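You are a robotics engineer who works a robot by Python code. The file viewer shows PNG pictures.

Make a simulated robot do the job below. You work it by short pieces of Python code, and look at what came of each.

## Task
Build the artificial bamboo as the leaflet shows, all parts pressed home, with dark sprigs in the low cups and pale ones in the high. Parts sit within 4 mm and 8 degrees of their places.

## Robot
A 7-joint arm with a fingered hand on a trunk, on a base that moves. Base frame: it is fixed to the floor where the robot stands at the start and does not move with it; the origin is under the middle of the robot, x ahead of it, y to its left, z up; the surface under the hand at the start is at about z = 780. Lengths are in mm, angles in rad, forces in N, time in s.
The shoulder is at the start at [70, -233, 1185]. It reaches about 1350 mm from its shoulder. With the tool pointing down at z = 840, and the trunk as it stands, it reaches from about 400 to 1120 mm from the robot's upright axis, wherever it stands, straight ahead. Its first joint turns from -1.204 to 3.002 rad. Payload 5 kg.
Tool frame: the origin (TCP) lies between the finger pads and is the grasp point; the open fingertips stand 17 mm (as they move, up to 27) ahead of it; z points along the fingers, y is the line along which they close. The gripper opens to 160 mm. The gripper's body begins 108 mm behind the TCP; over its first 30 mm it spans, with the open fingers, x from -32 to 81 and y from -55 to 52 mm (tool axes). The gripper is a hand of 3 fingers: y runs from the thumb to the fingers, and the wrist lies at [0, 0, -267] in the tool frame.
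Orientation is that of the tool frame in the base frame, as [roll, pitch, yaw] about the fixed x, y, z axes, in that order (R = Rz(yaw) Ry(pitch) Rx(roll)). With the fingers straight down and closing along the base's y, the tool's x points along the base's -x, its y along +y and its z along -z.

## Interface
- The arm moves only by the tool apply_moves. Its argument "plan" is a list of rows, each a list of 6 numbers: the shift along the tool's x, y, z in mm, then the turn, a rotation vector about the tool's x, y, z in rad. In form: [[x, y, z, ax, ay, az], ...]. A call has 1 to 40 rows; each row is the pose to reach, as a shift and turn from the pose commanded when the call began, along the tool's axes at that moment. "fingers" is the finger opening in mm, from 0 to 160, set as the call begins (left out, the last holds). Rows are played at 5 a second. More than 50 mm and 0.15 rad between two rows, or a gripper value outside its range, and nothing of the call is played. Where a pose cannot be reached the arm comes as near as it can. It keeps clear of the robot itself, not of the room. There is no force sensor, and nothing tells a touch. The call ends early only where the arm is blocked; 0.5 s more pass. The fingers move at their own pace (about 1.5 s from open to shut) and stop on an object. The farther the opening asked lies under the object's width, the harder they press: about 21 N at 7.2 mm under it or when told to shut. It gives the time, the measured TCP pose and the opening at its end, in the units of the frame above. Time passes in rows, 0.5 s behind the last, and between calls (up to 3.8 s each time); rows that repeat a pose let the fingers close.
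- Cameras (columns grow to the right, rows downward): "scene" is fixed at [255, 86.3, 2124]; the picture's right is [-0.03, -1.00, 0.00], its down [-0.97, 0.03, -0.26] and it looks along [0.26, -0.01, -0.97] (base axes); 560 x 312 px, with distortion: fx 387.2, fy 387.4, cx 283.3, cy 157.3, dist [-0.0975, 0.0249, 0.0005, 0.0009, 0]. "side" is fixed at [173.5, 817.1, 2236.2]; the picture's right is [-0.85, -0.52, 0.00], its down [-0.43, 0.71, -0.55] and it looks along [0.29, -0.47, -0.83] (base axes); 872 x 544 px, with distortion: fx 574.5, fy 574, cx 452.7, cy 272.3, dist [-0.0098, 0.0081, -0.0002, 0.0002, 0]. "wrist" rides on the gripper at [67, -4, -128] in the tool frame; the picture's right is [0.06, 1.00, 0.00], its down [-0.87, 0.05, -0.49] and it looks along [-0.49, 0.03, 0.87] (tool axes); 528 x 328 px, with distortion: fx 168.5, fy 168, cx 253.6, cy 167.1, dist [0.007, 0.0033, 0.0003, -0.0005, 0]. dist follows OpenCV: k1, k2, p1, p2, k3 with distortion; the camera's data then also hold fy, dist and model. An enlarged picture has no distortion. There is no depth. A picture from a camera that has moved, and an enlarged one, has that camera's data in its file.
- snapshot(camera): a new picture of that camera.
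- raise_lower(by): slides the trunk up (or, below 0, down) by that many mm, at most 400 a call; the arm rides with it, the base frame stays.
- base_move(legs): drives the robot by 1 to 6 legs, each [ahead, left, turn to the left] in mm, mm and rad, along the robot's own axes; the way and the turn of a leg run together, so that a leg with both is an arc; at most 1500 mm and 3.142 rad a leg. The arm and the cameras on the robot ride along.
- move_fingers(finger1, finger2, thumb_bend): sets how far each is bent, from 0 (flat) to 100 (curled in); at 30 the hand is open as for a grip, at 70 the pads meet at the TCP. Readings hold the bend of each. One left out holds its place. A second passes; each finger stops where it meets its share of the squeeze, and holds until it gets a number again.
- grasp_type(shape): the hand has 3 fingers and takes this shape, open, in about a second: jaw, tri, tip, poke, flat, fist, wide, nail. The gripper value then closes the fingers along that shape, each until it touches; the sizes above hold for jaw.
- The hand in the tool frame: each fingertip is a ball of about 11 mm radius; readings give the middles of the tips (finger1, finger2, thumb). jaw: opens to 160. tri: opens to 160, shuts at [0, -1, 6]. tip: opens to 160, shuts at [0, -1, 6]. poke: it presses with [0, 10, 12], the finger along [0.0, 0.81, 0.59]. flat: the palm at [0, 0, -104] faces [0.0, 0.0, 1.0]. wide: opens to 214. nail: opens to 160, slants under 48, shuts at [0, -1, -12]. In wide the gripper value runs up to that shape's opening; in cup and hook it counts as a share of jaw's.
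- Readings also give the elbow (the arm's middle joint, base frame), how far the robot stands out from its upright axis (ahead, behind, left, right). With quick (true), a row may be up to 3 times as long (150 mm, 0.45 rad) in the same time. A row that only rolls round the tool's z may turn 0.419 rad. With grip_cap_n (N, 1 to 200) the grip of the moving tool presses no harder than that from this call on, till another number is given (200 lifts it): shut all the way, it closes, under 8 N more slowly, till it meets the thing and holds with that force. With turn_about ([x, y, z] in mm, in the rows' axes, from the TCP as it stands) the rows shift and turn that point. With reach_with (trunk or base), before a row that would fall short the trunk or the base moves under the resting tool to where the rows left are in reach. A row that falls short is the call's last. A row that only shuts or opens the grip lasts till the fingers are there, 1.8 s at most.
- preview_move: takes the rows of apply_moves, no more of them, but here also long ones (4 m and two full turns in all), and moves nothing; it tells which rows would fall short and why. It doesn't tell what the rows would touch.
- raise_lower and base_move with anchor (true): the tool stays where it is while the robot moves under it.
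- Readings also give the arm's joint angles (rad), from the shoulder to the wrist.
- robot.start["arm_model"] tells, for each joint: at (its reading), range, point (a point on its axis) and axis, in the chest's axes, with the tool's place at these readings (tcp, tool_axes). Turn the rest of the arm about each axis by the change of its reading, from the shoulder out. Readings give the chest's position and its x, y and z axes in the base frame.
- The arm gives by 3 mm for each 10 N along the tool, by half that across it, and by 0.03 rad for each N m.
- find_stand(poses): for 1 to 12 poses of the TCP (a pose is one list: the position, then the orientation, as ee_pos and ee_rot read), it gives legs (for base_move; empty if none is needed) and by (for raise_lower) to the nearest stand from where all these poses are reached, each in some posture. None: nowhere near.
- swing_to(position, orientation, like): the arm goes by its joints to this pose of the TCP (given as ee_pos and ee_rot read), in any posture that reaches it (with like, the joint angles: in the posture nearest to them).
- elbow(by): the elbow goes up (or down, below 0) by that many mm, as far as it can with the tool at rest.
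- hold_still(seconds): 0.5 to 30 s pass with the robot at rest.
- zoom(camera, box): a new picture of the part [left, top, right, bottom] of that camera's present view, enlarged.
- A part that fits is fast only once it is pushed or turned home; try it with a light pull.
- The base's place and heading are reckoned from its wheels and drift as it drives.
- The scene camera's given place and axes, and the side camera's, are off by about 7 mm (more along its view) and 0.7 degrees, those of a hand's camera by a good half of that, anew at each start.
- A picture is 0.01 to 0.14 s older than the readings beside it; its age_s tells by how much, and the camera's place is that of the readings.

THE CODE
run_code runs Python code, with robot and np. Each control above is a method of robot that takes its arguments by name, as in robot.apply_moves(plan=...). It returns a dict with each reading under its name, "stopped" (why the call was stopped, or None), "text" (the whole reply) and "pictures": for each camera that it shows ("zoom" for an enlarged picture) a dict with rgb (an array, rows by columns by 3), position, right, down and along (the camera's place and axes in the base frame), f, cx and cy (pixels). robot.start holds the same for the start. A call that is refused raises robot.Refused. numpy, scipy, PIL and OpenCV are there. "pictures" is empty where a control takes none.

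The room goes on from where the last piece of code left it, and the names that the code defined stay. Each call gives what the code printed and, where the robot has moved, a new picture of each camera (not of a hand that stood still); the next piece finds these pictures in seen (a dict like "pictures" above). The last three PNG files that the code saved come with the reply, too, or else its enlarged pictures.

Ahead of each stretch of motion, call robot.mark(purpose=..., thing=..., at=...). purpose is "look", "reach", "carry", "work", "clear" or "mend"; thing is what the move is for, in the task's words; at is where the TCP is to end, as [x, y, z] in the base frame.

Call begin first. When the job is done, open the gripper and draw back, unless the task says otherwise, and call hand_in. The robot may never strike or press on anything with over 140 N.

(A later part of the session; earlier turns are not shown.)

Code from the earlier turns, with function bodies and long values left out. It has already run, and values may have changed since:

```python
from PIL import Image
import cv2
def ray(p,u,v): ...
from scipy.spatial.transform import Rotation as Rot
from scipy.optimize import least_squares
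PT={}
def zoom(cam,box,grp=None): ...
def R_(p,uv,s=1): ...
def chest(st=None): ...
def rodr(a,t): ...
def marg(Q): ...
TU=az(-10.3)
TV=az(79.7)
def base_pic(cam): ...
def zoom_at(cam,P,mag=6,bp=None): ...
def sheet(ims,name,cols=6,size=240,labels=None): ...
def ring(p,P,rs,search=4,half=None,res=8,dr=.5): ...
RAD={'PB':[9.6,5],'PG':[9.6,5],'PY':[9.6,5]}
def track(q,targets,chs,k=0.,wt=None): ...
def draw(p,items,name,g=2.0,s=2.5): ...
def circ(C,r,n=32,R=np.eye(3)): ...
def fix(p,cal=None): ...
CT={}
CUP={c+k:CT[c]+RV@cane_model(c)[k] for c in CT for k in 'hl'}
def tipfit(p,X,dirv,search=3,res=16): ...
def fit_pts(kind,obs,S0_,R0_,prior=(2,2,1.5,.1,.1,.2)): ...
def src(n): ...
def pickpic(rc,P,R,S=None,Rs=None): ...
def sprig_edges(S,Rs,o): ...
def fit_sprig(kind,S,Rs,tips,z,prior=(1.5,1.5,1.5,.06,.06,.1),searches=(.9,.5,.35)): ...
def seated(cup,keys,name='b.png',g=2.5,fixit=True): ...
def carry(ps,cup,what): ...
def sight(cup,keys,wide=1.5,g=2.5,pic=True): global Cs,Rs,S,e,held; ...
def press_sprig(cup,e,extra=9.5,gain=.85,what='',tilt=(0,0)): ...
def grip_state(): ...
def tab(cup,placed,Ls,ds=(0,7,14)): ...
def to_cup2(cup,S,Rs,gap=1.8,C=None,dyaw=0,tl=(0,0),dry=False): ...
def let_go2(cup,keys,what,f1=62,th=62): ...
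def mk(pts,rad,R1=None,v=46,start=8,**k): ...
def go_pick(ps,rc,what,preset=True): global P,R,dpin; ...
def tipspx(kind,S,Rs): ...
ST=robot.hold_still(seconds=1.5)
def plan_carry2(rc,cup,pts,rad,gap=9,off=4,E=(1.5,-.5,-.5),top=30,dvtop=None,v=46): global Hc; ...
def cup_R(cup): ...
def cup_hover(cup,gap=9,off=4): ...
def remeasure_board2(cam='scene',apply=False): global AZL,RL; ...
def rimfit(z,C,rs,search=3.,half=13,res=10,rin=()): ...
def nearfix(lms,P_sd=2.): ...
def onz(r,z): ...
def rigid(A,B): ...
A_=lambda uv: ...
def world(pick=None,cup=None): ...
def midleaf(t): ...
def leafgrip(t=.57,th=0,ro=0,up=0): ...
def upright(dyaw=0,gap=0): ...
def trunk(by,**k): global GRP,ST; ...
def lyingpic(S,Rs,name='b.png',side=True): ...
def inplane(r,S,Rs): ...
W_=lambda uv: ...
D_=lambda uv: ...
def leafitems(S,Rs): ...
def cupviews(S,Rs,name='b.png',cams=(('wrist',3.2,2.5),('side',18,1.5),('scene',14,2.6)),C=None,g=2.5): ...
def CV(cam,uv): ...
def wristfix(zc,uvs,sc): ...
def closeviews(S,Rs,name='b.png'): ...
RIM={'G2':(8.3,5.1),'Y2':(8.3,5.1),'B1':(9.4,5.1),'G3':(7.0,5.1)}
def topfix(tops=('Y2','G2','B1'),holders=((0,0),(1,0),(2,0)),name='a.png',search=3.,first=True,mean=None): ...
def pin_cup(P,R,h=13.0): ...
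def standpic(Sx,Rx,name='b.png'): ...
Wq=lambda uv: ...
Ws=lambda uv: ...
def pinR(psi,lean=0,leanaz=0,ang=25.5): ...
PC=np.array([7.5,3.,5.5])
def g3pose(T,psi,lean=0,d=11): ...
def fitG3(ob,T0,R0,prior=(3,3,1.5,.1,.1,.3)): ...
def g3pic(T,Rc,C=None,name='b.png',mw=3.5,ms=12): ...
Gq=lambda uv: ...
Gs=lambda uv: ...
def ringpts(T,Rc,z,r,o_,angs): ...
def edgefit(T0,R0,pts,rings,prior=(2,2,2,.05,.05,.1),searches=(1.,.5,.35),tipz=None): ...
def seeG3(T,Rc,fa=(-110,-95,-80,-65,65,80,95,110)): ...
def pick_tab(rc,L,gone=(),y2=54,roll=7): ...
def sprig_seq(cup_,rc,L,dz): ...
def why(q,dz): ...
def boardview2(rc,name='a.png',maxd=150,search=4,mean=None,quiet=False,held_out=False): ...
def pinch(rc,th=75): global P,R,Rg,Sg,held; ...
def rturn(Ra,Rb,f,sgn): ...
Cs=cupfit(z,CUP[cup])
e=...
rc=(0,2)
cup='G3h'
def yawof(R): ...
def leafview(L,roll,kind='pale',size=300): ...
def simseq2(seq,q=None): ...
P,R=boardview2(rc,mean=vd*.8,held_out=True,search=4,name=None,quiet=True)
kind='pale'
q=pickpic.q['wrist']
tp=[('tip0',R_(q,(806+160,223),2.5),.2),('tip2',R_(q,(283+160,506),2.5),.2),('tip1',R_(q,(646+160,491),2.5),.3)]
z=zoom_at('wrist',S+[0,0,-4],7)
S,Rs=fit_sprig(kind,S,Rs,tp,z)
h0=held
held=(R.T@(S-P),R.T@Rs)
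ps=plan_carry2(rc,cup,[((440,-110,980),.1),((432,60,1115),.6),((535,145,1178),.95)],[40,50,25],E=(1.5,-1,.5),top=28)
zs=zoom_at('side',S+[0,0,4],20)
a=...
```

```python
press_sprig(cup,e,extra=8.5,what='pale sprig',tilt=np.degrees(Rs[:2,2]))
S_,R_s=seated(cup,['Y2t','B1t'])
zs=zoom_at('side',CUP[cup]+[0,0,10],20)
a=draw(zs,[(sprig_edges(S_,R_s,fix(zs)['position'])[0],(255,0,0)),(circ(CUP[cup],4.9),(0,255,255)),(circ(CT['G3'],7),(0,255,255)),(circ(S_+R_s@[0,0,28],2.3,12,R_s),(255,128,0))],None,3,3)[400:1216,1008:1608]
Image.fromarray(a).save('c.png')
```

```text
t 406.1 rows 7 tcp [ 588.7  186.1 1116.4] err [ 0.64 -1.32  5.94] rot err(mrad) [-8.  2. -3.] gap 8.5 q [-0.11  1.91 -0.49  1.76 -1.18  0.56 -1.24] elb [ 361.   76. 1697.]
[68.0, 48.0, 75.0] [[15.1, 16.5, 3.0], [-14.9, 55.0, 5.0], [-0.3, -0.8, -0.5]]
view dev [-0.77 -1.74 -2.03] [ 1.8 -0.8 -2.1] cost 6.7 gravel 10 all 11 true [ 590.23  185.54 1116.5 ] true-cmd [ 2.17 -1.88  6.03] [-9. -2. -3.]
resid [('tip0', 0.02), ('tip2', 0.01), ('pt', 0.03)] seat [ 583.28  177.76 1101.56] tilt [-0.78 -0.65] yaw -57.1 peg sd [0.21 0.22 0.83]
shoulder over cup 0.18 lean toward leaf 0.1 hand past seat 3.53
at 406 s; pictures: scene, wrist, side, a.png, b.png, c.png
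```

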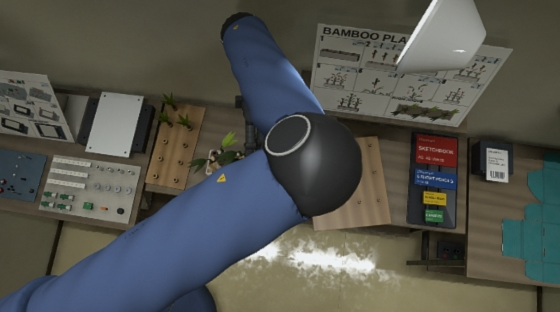

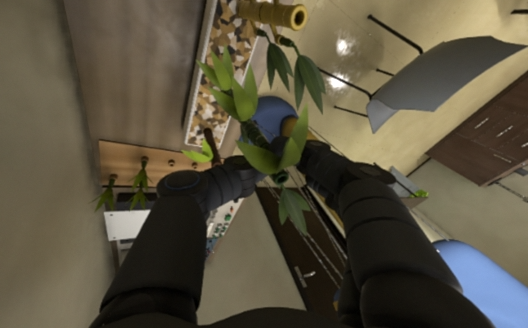

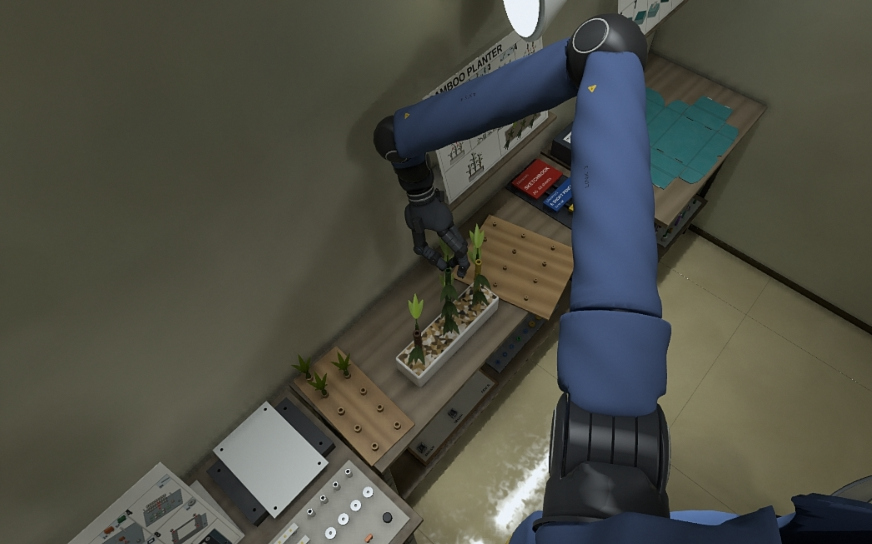

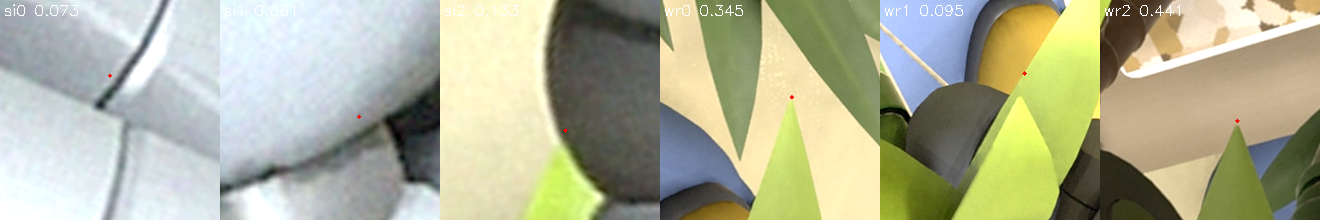

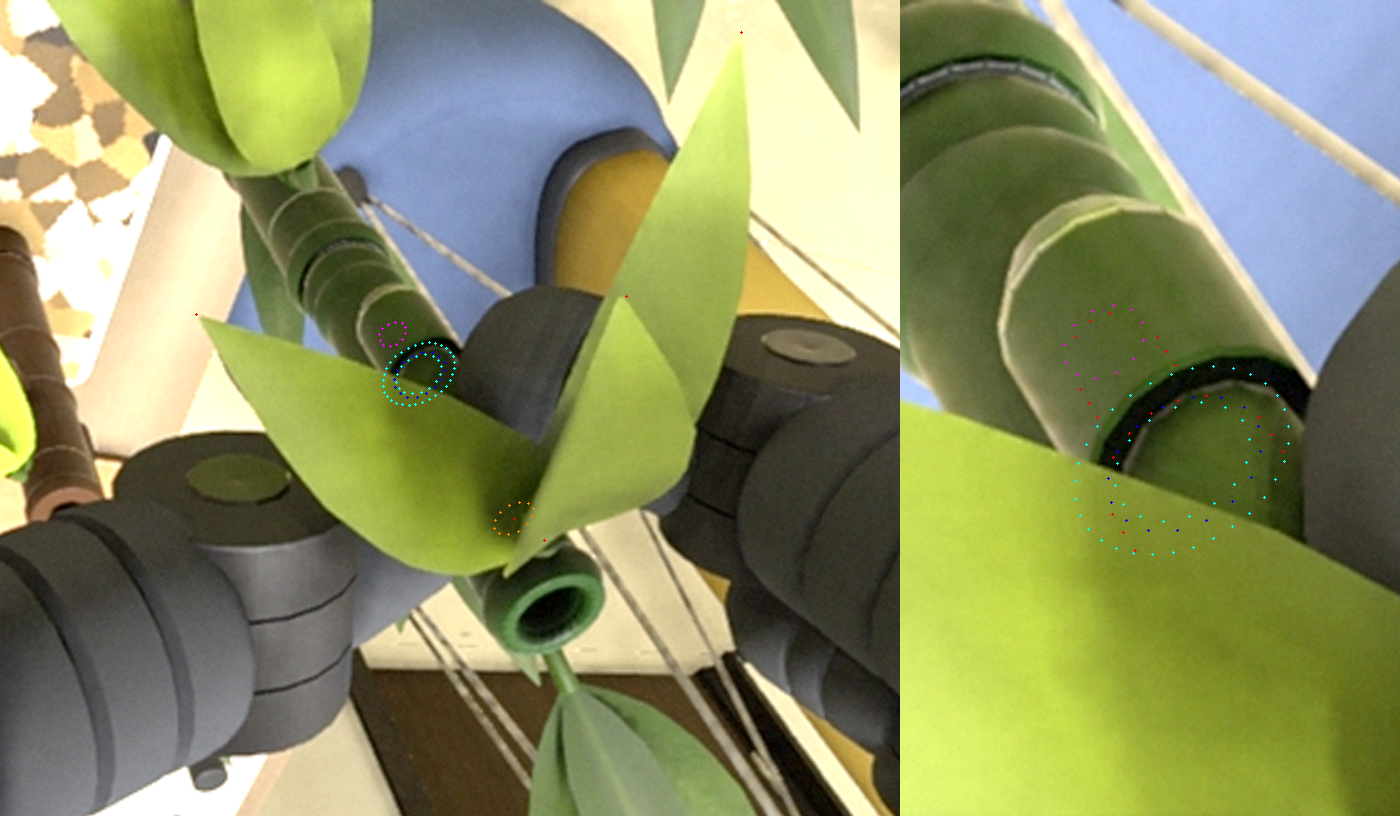

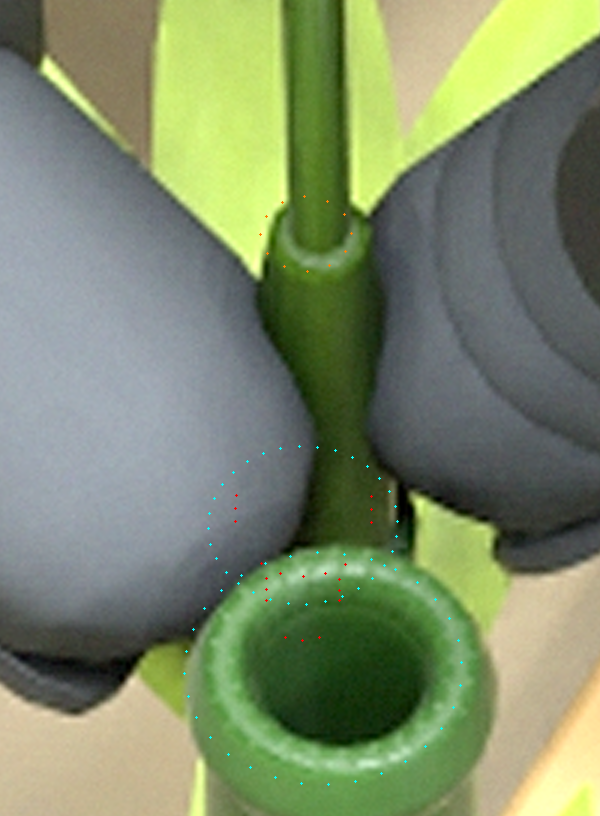

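```python
S_,R_s=let_go2(cup,['Y2t','B1t'],'pale sprig')
p=zoom_at('wrist',CT['G3'],6); Q,v=rimfit(p,CT['G3'],RIM['G3'][0]+np.arange(-.45,.46,.15),3.5,half=14,res=8,rin=RIM['G3'][1]+np.arange(-.3,.31,.15)); print('G3 top',Q-CT['G3'],rimfit.last)
zs=zoom_at('side',CUP[cup]+[0,0,10],20)
a=draw(zs,[(sprig_edges(S_,R_s,fix(zs)['position'])[0],(255,0,0)),(circ(CUP[cup],4.9),(0,255,255)),(circ(CT['G3'],7),(0,255,255)),(circ(S_+R_s@[0,0,28],2.3,12,R_s),(255,128,0))],None,3,3)[400:1216,1008:1608]
Image.fromarray(a).save('c.png')
```

```text
bend [62.0, 48.0, 62.0] tips [[14.9, 26.8, 6.4], [-14.9, 55.0, 5.0], [0.4, -28.4, 5.7]] gap 42.2
view dev [-1.67 -0.83 -1.77] [ 1.9 -2.  -0.9] cost 6.6 gravel 9 all 10 true [ 588.65  185.15 1112.34] true-cmd [ 0.59 -2.27  1.88] [-6. -4. -4.]
resid [('tip0', 0.02), ('tip2', 0.01), ('pt', 0.02)] seat [ 583.29  177.77 1101.14] tilt [0.23 0.61] yaw -57.0 peg sd [0.21 0.22 0.8 ]
shoulder over cup -0.24 lean toward leaf -0.4 hand past seat 7.3
G3 top [-0.7  1.1  0. ] (0.8, 0.87, 7.0, 4.95)
at 407 s; pictures: scene, wrist, side, a.png, b.png, c.png
```

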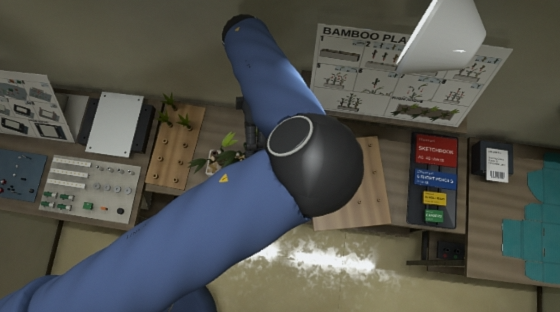

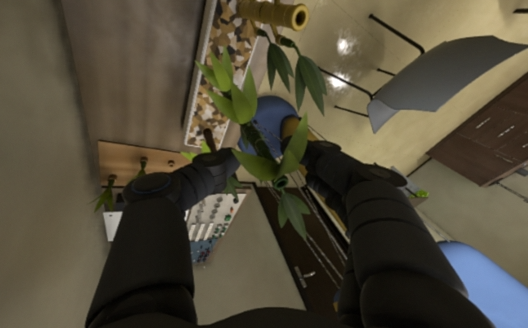

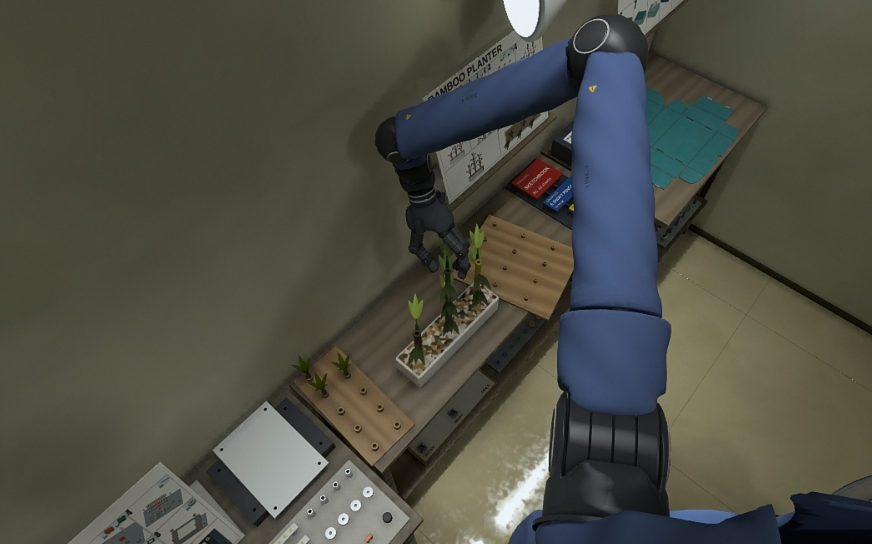

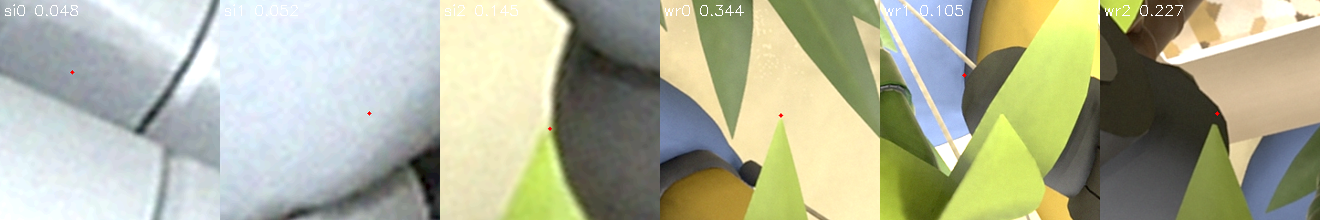

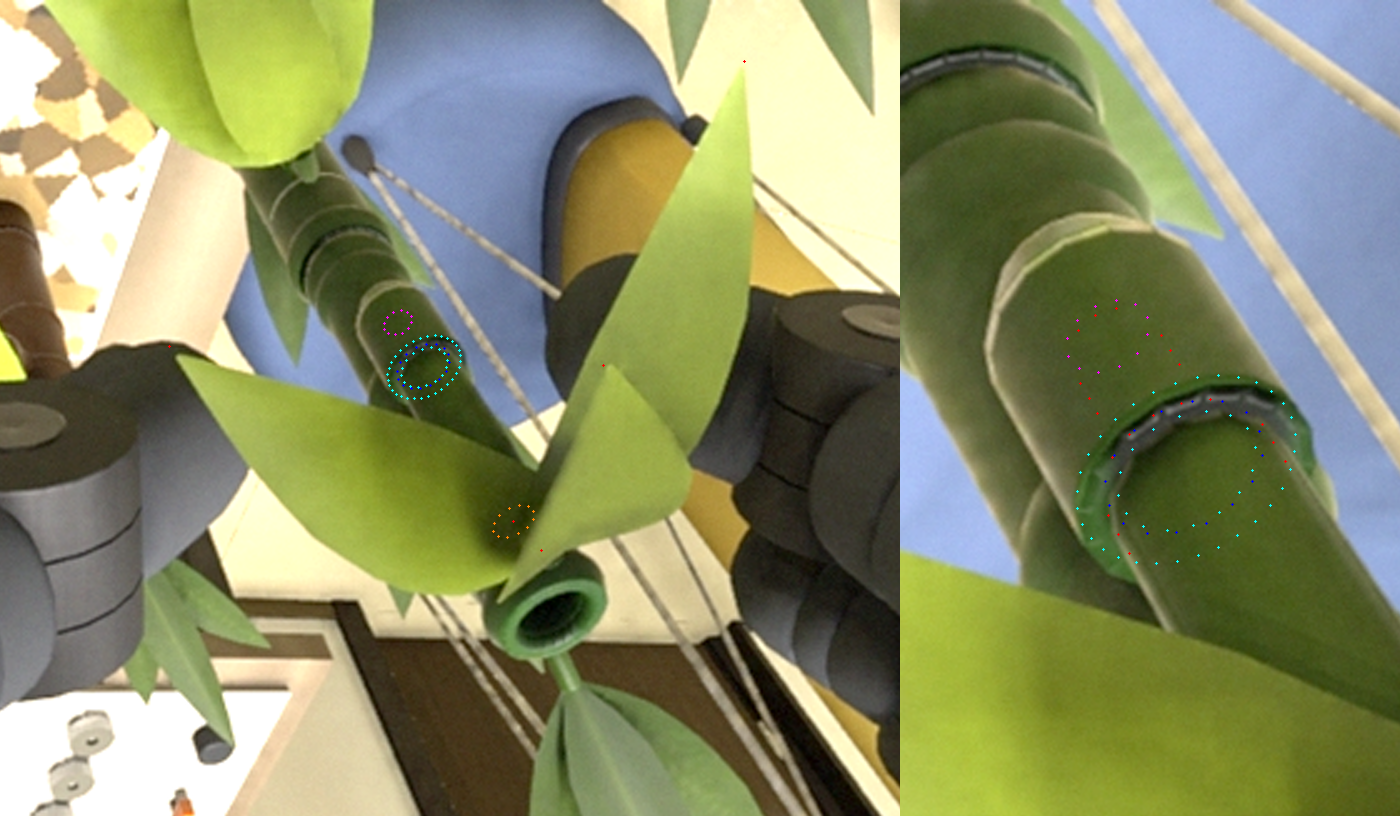

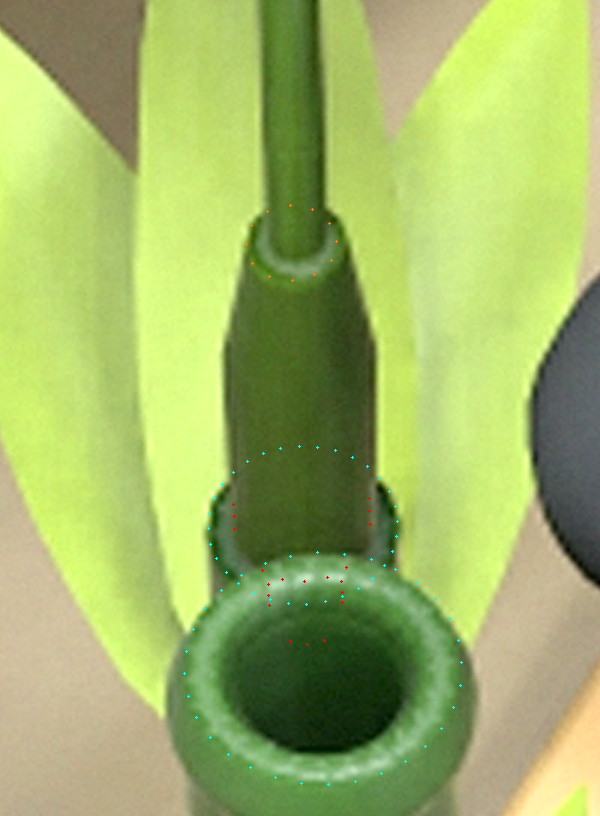

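```python
print({k:v.round(1) for k,v in PT.items() if k[0]=='c' or 'hold' in k}); print({k:RAD[k] for k in RAD if 'hold' in k})
cc=np.array([775,485,840.])
it=[(np.array([PT[f'c{c}_{i}'] for c in 'ABC' for i in range(5)]),(255,0,0))]
a=zoom_at('side',cc,6); draw(a,it,'a.png',2,1.6)
b=zoom_at('scene',cc,6); draw(b,it,'b.png',2.5,2.4)
```

```text
{'cA_0': array([845.6, 518.7, 890.9]), 'cA_1': array([848.7, 484.3, 890.9]), 'cA_2': array([817.2, 470.6, 890.9]), 'cA_3': array([794.3, 496.4, 891. ]), 'cA_4': array([811.8, 525.9, 890.7]), 'cB_0': array([780.6, 532.8, 890.8]), 'cB_1': array([783.9, 498.7, 890.9]), 'cB_2': array([752.4, 485.1, 891. ]), 'cB_3': array([729.7, 510.8, 890.9]), 'cB_4': array([747.2, 540.4, 890.8]), 'cC_0': array([764.4, 458.6, 890.8]), 'cC_1': array([767.4, 424.2, 890.9]), 'cC_2': array([735.7, 410.5, 890.9]), 'cC_3': array([713. , 436.4, 890.8]), 'cC_4': array([730.5, 465.9, 890.7]), 'B1hold': array([694.2, 527.9, 802.3]), 'G1hold': array([677.6, 453.3, 802.3]), 'Y1hold': array([629.6, 542.4, 802.3])}
{'B1hold': [8.4, 4.7], 'G1hold': [8.4, 4.7], 'Y1hold': [8.4, 4.7]}
at 407 s; pictures: a.png, b.png
```

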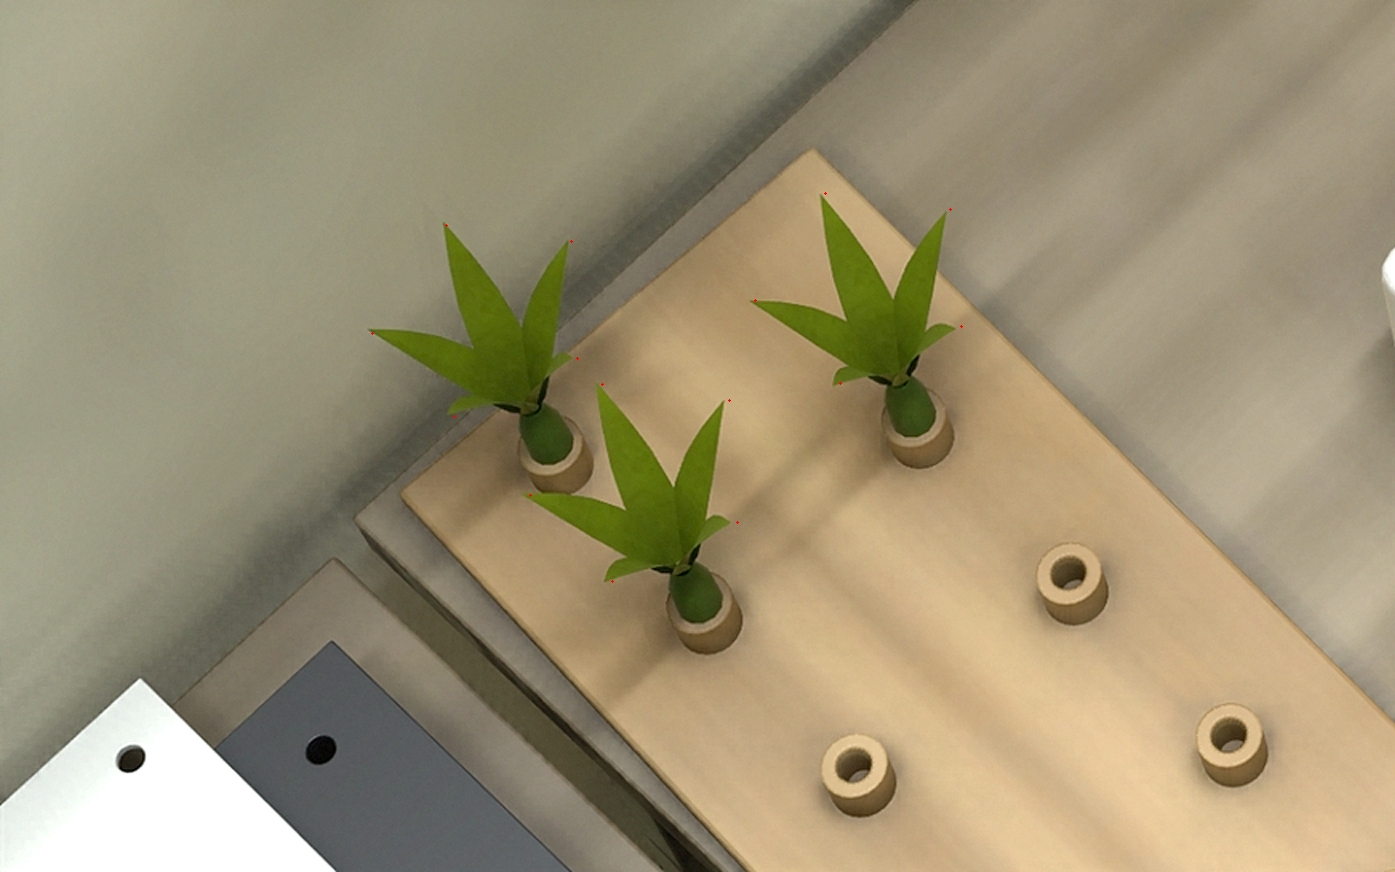

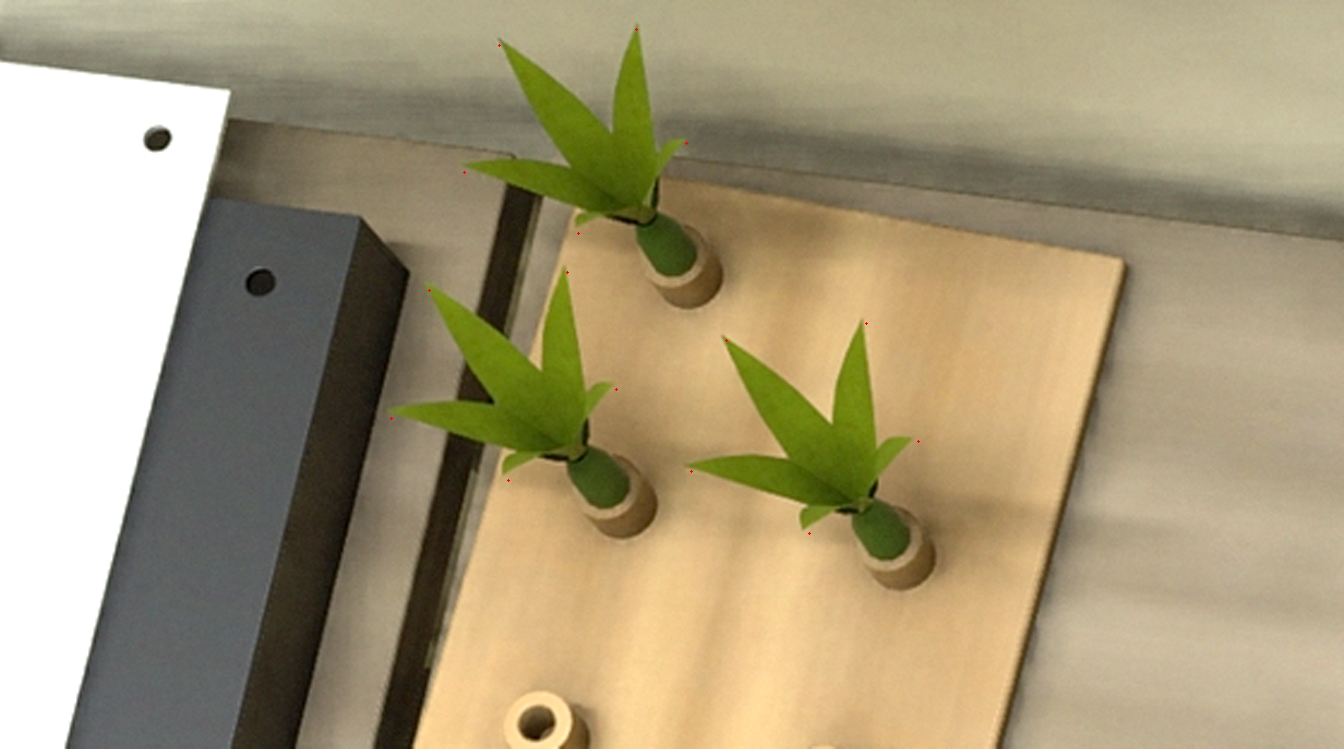

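```python
def tri(rays):
    A=np.zeros((3,3)); b=np.zeros(3)
    for o,d in rays: M=np.eye(3)-np.outer(d,d); A+=M; b+=M@o
    X=np.linalg.solve(A,b); return X,max(np.linalg.norm(np.cross(X-o,d)) for o,d in rays)
bps={c:base_pic(c) for c in ('side','scene')}
for k in ('B1hold','G1hold','Y1hold'):
    out=[]
    for cam in bps:
        Q,uv,v=ring(zoom_at(cam,PT[k],10,bps[cam]),PT[k],RAD[k],4); out.append(Q); print(k,cam,Q-PT[k],ring.last,end='; ')
    print(); PT[k]=np.mean(out,0)
ims=[];lb=[]; TIPS={}
for c in 'ABC':
    ctr_=np.mean([PT[f'c{c}_{i}'] for i in range(5)],0); base=ctr_-[0,0,55]
    for i in range(5):
        X=PT[f'c{c}_{i}']+[.5,1,0]; rs=[]
        for cam in bps:
            p=zoom_at(cam,X,10,bps[cam]); Q,uv,v=tipfit(p,X,(X-base)/np.linalg.norm(X-base),2.5); ims.append(v); lb.append(f'{c}{i} {cam[:2]} {tipfit.last}'); rs.append(ray(fix(p),*uv))
        TIPS[c,i]=rs; Xn,e_=tri(rs); print(c,i,Xn.round(1),round(e_,2),(Xn-PT[f'c{c}_{i}']).round(1))
sheet(ims,'a.png',10,140,lb)
```

```text
B1hold side [1.75 2.   0.  ] (array([8.8, 4.8]), np.float64(2.13)); B1hold scene [2.05 2.   0.  ] (array([8.8, 4.7]), np.float64(2.09)); 
G1hold side [0.95 2.35 0.  ] (array([8.7, 4.8]), np.float64(2.04)); G1hold scene [1.3 2.3 0. ] (array([8.7, 4.8]), np.float64(1.93)); 
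Y1hold side [1.75 2.65 0.  ] (array([8.8, 4.8]), np.float64(2.18)); Y1hold scene [1.95 2.8  0.  ] (array([8.8, 4.8]), np.float64(2.16)); 
A 0 [846.9 518.3 890.7] 0.03 [ 1.2 -0.4 -0.1]
A 1 [849.3 484.2 891.3] 0.39 [ 0.6 -0.1  0.3]
A 2 [818.6 470.3 890.8] 0.27 [ 1.5 -0.4 -0. ]
A 3 [794.1 496.8 894.5] 0.26 [-0.2  0.3  3.6]
A 4 [814.2 526.7 890.1] 0.06 [ 2.3  0.8 -0.5]
B 0 [782.4 533.8 891.4] 0.21 [1.8 1.  0.6]
B 1 [785.  499.3 891.6] 0.34 [1.1 0.6 0.7]
B 2 [754.2 486.1 890.4] 0.39 [ 1.8  1.  -0.6]
B 3 [730.  511.7 894. ] 0.25 [0.3 0.8 3.2]
B 4 [748.9 542.1 891.8] 0.06 [1.7 1.7 1. ]
C 0 [765.  459.4 890.5] 0.07 [ 0.6  0.8 -0.3]
C 1 [767.8 425.4 891. ] 0.17 [0.4 1.3 0.1]
C 2 [736.7 411.6 890.7] 0.31 [ 1.   1.1 -0.2]
C 3 [712.9 438.1 893.6] 0.2 [-0.1  1.8  2.8]
C 4 [732.7 467.5 889.3] 0.39 [ 2.1  1.5 -1.4]
at 407 s; pictures: a.png
```

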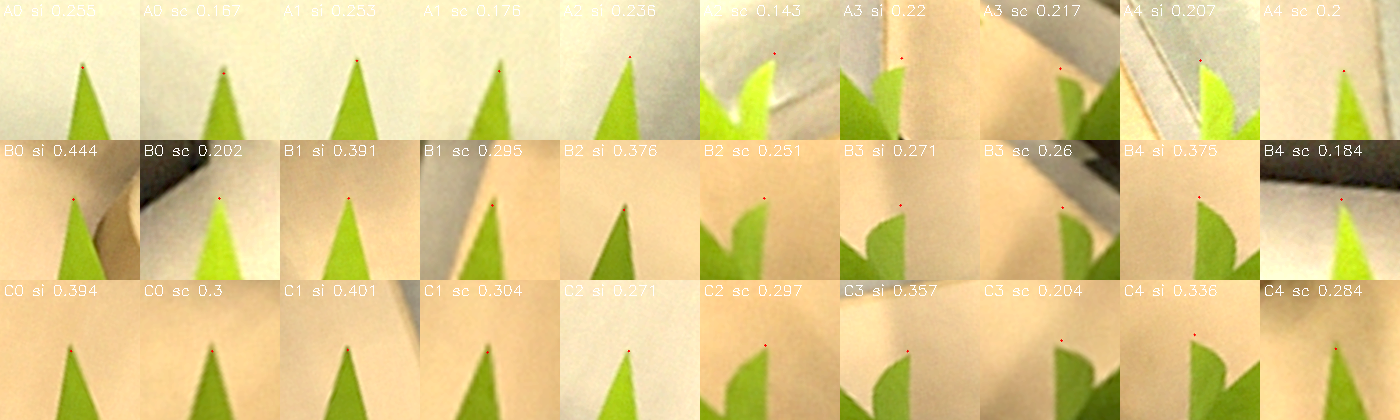

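```python
ga=PT['B1hold']-PT['Y1hold']; CH={'A':PT['B1hold']+2*ga,'B':PT['B1hold']+ga,'C':PT['G1hold']+ga}
good=[(0,0),(0,1),(1,0),(1,1),(2,0),(4,1)]
def ctip(i,r=29.,h=88.5): return np.array([r*np.cos(np.radians(72*(2-i))),r*np.sin(np.radians(72*(2-i))),h])   # tip 2 lies along the crown's x
def res(x):
    o=[]
    for j,c in enumerate('ABC'):
        for i,k in good:
            X=np.r_[x[3*j:3*j+2],802.3]+rodr([0,0,1],x[3*j+2])@ctip(i,x[9],x[10]); oo,d=TIPS[c,i][k]; o.append(np.cross(X-oo,d))
    return np.concatenate(o)
s=least_squares(res,np.r_[np.concatenate([[*CH[c][:2],np.radians(-102)] for c in 'ABC']),29,88.5]); print(s.x[9:],np.abs(s.fun).max())
CY={}
for j,c in enumerate('ABC'): print(c,s.x[3*j:3*j+2],'holder by grid',CH[c],'yaw',np.degrees(s.x[3*j+2])); CY[c]=np.degrees(s.x[3*j+2])
CR,CHT=s.x[9:]
A=[]
for cam in ('side','scene'):
    for c in 'BC':
        p=zoom_at(cam,CH[c]+[0,0,20],20 if cam=='side' else 14,bps[cam])
        it=[(circ(CH[c],8.8),(0,255,255))]+[(circ(CH[c]+[0,0,z_],6,16),(255,0,0)) for z_ in (0,20)]+[(np.array([CH[c]+[0,0,z_] for z_ in range(0,50,10)]),(255,255,255))]
        a=draw(p,it,None,2.5,1.6 if cam=='side' else 2.8); h,w=a.shape[:2]; A.append(a[:870,w//2-350:w//2+350])
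Image.fromarray(np.hstack(A[:2])).save('a.png'); Image.fromarray(np.hstack(A[2:])).save('b.png')
```

```text
[29.18 89.02] 0.5589483477072008
A [824.53 499.2 ] holder by grid [825.4  499.41 802.3 ] yaw -103.21879064066562
B [760.21 514.88] holder by grid [760.76 514.63 802.3 ] yaw -103.748291992439
C [742.69 440.21] holder by grid [743.38 440.42 802.3 ] yaw -102.84552366466058
at 407 s; pictures: a.png, b.png
```

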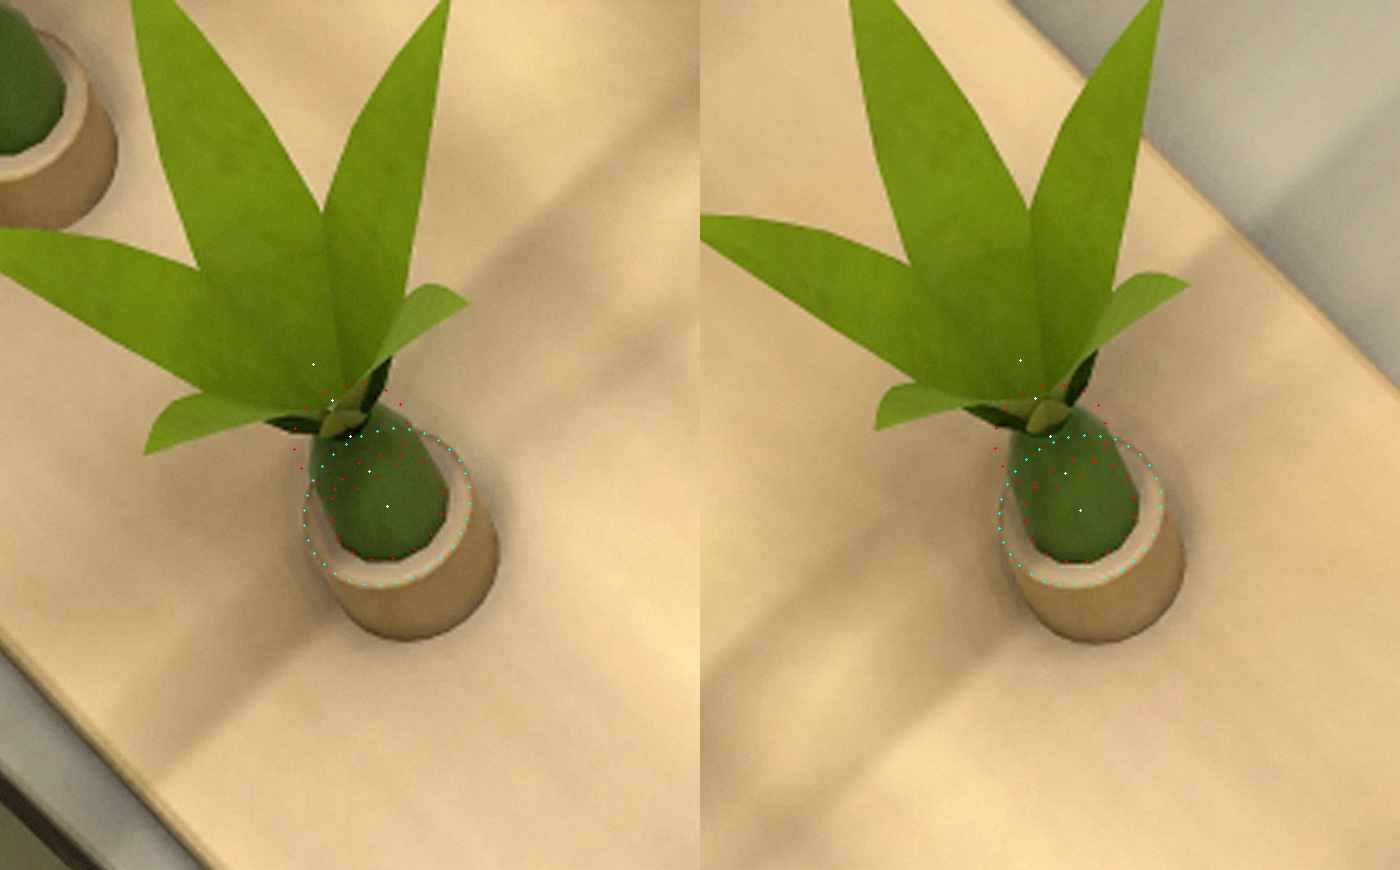

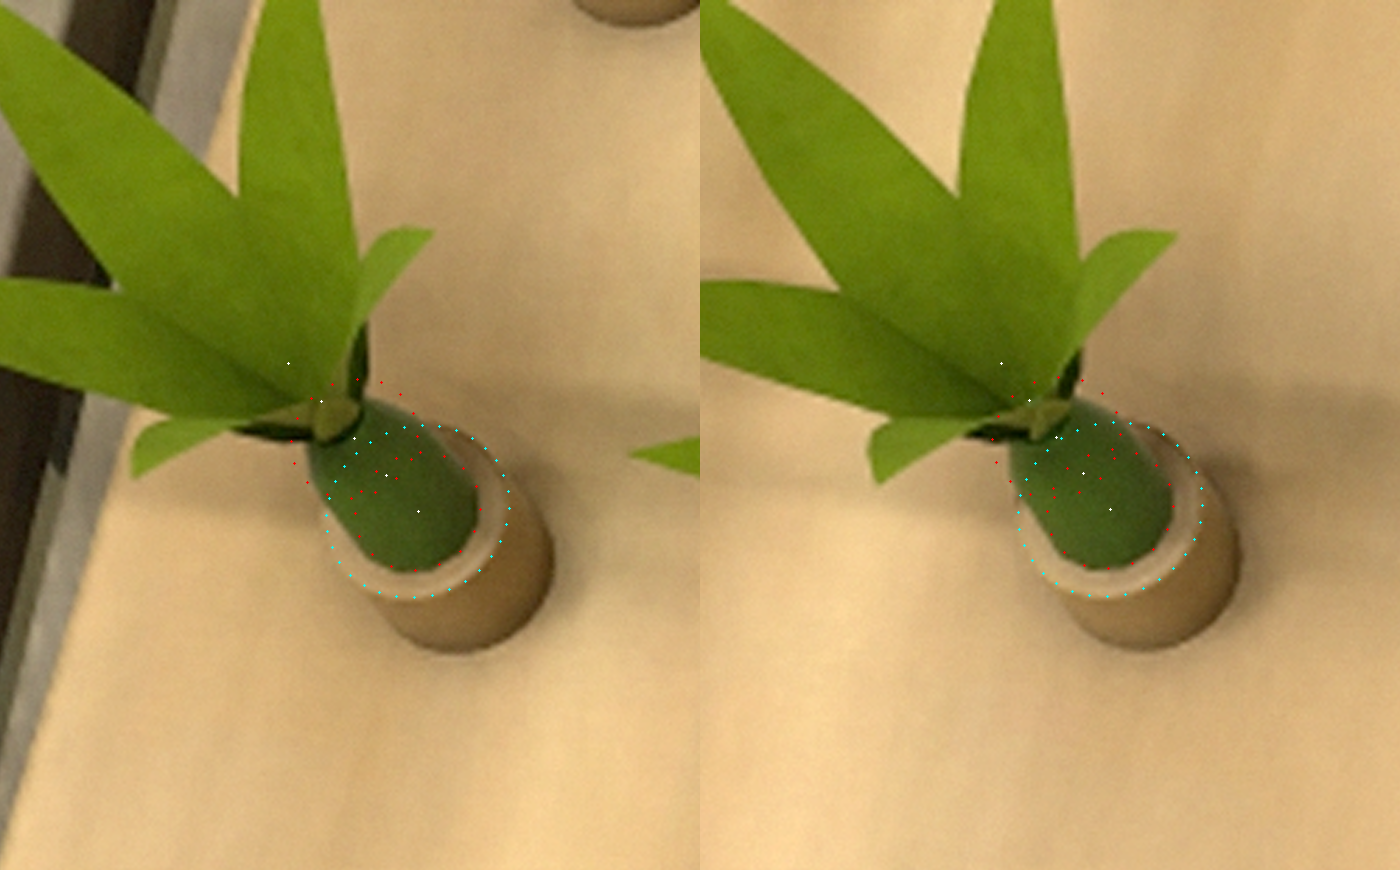

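```python
a=zoom('scene',[322,72,402,117]); b=zoom('scene',[385,85,475,135])
up_=lambda p,g=1.3,s=2.4: cv2.resize((255*np.clip(p['rgb']/255.*g,0,1)**.8).astype(np.uint8),None,fx=s,fy=s,interpolation=cv2.INTER_CUBIC)
Image.fromarray(up_(a)).save('a.png'); Image.fromarray(up_(b)).save('b.png')
p=zoom_at('wrist',CH['A']+[0,0,30],6); draw(p,[(circ(CH[c],8.8),(0,255,255)) for c in 'ABC'],'c.png',2.5,2.4);
```

```text
at 407 s; pictures: a.png, b.png, c.png
```

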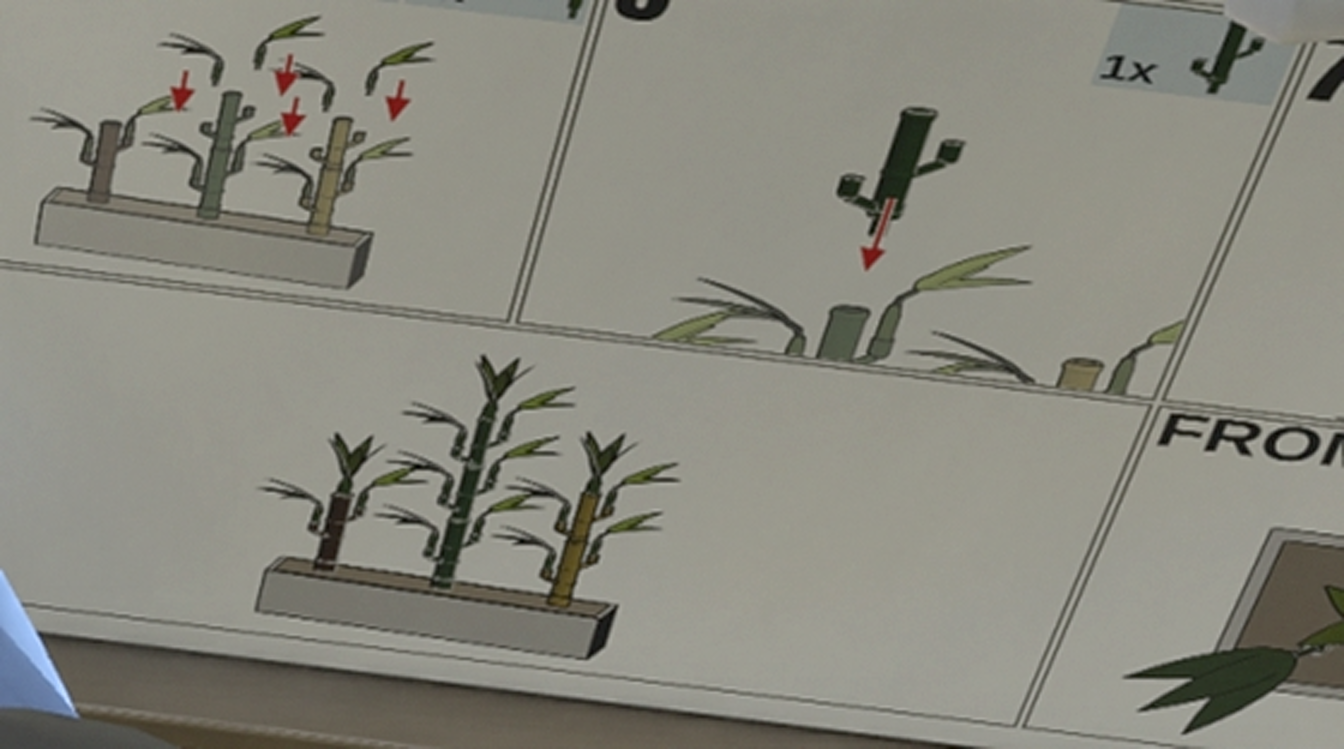

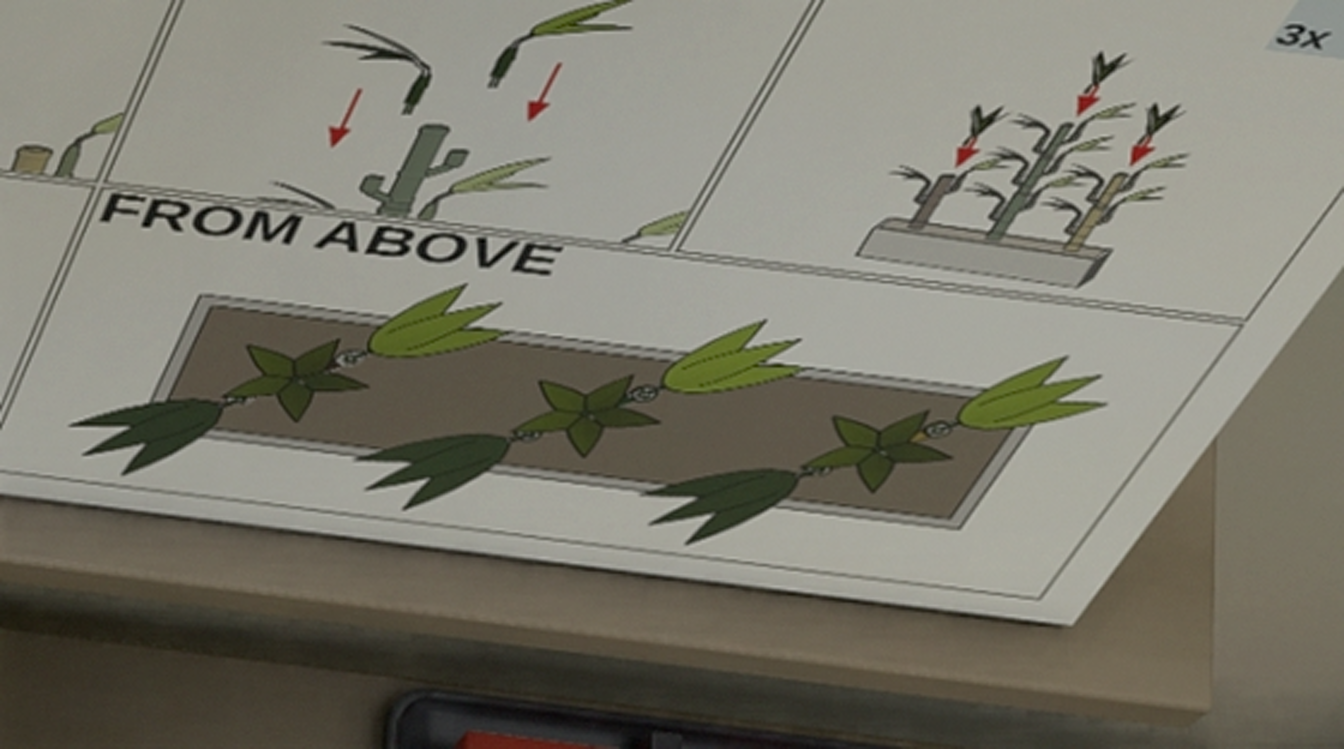

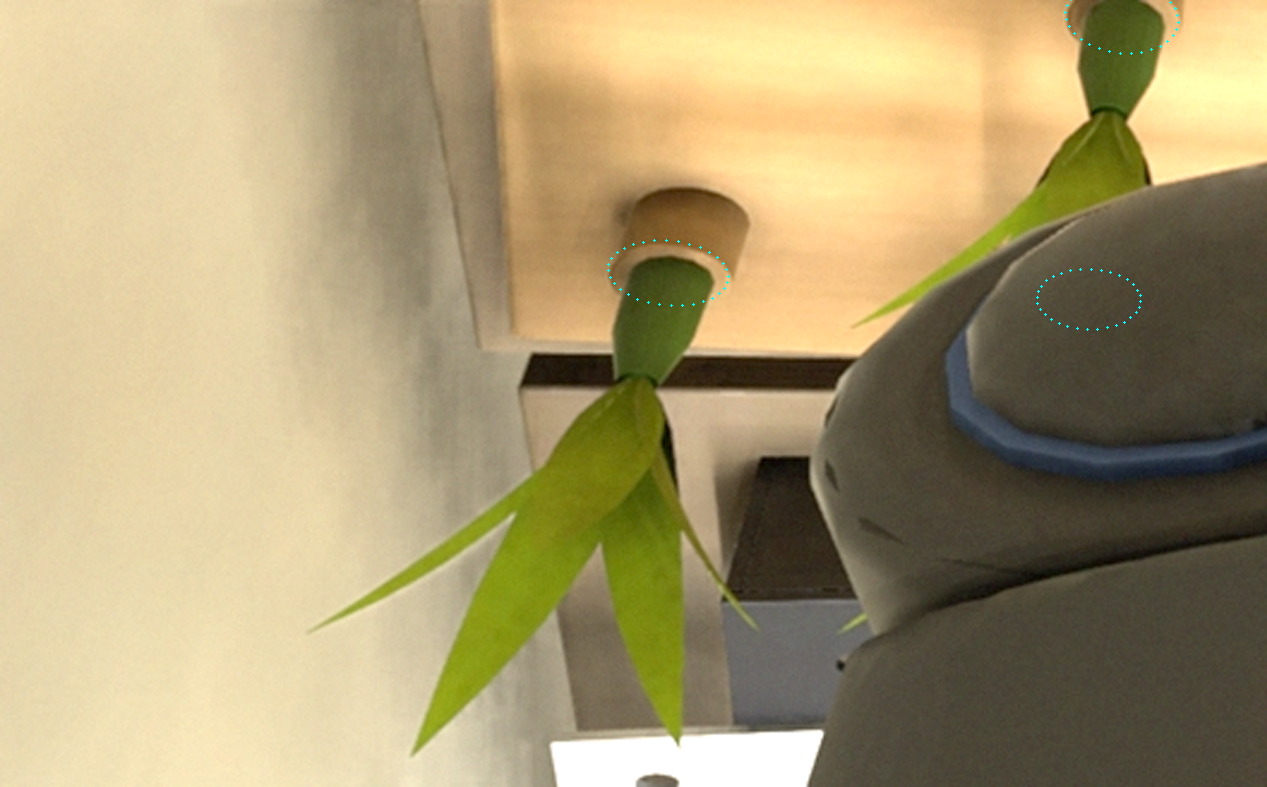

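```python
def axis_rz(p,uv,s,B):
    o,d=R_(p,uv,s); n=np.cross(d,[0,0,1.]); n/=np.linalg.norm(n); r=(o-B)@n; m=np.cross([0,0,1.],n); t=((B-o)@m)/(d@m); return round(float(r),1),round(float((o+t*d-B)[2]),1)
for nm,uv in dict(bl=(629,272),br=(712,285),ml=(613,333),mr=(690,343),nl=(617,376),nr=(656,383),l1=(545,463),r1=(678,485),l2=(515,513),t0=(309,631),t1=(414,755),t2=(680,746),t3=(757,630)).items(): print(nm,axis_rz(p,uv,2.4,CH['A']),end='; ')
print(); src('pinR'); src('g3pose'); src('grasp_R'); print(PC,TU,TV,[ (c,round(CH[c]@TU),round(CH[c]@TV)) for c in 'ABC'],[(k,round(CT[k]@TU),round(CT[k]@TV)) for k in ('B1','G3','Y2')])
print(chest(ST),ST['elbow']); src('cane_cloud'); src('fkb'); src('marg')
```

```text
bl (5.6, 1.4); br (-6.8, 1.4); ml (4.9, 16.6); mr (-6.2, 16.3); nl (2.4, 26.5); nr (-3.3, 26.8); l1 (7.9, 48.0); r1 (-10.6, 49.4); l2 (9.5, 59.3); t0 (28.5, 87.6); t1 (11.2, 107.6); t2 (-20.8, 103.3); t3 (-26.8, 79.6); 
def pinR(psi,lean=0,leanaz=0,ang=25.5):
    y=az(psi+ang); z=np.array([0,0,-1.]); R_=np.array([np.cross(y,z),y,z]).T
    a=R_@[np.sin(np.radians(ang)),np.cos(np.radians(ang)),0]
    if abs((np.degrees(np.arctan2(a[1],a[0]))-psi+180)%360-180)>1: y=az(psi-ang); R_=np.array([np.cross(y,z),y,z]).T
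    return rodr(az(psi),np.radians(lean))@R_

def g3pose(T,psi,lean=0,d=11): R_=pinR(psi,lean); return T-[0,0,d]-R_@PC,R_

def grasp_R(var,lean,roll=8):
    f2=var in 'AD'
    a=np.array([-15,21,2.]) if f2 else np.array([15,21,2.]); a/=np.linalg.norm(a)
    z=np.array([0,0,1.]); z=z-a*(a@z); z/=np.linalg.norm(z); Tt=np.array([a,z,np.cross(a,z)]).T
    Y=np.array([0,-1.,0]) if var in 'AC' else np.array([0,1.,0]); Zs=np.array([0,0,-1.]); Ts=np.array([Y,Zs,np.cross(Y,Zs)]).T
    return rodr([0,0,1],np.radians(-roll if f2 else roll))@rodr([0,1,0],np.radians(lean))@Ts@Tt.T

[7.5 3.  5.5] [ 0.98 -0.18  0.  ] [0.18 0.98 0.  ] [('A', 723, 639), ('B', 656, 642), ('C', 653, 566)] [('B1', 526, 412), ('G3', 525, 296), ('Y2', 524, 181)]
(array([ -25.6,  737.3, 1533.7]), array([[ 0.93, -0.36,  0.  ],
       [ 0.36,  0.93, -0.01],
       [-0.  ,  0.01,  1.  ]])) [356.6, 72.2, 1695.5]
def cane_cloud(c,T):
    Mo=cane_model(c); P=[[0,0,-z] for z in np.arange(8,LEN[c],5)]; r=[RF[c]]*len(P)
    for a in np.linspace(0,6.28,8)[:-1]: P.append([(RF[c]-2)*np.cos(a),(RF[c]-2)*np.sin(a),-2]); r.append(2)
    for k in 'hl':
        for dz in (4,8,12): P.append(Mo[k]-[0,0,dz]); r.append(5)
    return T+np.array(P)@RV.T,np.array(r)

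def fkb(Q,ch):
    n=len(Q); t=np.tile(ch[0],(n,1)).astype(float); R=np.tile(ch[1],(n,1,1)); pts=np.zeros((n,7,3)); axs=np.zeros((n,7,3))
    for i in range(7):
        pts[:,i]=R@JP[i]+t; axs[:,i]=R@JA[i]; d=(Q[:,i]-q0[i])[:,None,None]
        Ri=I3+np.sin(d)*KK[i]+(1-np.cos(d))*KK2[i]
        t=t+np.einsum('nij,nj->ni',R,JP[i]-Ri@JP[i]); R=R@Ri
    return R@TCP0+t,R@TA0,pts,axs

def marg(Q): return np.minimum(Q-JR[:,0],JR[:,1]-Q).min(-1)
at 407 s; pictures: none, as the robot has not moved
```

```python
cc=np.array([775,485,840.]); a=zoom_at('side',cc,6); b=zoom_at('scene',cc,6)
for nm,ua,ub in (('plate corner',(141,679),(230,90)),('box corner',(331,641),(359,217)),('board far right',(812,150),(1125,258)),('left desk corner',(335,558),(515,154))):
    X,e_=tri([R_(a,ua,1.6),R_(b,ub,2.4)]); print(nm,X.round(1),round(e_,1),'u,v',round(X@TU),round(X@TV))
for nm,p_,uv,s_ in (('desk back corner',a,(357,517),1.6),('desk back edge',a,(700,188),1.6),('desk back edge',b,(1340,238),2.4),('board far left',a,(402,494),1.6)):
    o,d=R_(p_,uv,s_); zz=786.3 if 'board' in nm else 780.3; X=o+d*(zz-o[2])/d[2]; print(nm,X.round(1),round(X@TU),round(X@TV))
s1=zoom('side',[190,370,370,530]); s2=zoom('scene',[70,80,200,170])
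A=[cv2.resize((255*np.clip(p_['rgb']/255.*1.2,0,1)**.8).astype(np.uint8),None,fx=k,fy=k,interpolation=cv2.INTER_CUBIC) for p_,k in ((s1,1.3),(s2,1.6))]
Image.fromarray(A[0]).save('a.png'); Image.fromarray(A[1]).save('b.png'); print(A[0].shape,A[1].shape)
```

```text
plate corner [868.7 613.4 821. ] 0.4 u,v 745 759
box corner [832.6 578.3 818.3] 0.1 u,v 716 718
board far right [826.8 383.8 784. ] 0.5 u,v 745 525
left desk corner [867.  551.9 777.4] 0.4 u,v 754 698
desk back corner [867.8 539.8 780.3] 757 686
desk back edge [848.4 409.4 780.3] 762 554
desk back edge [832.4 326.8 780.3] 761 470
board far left [858.6 529.1 786.3] 750 674
(708, 1134, 3) (499, 896, 3)
at 407 s; pictures: a.png, b.png
```

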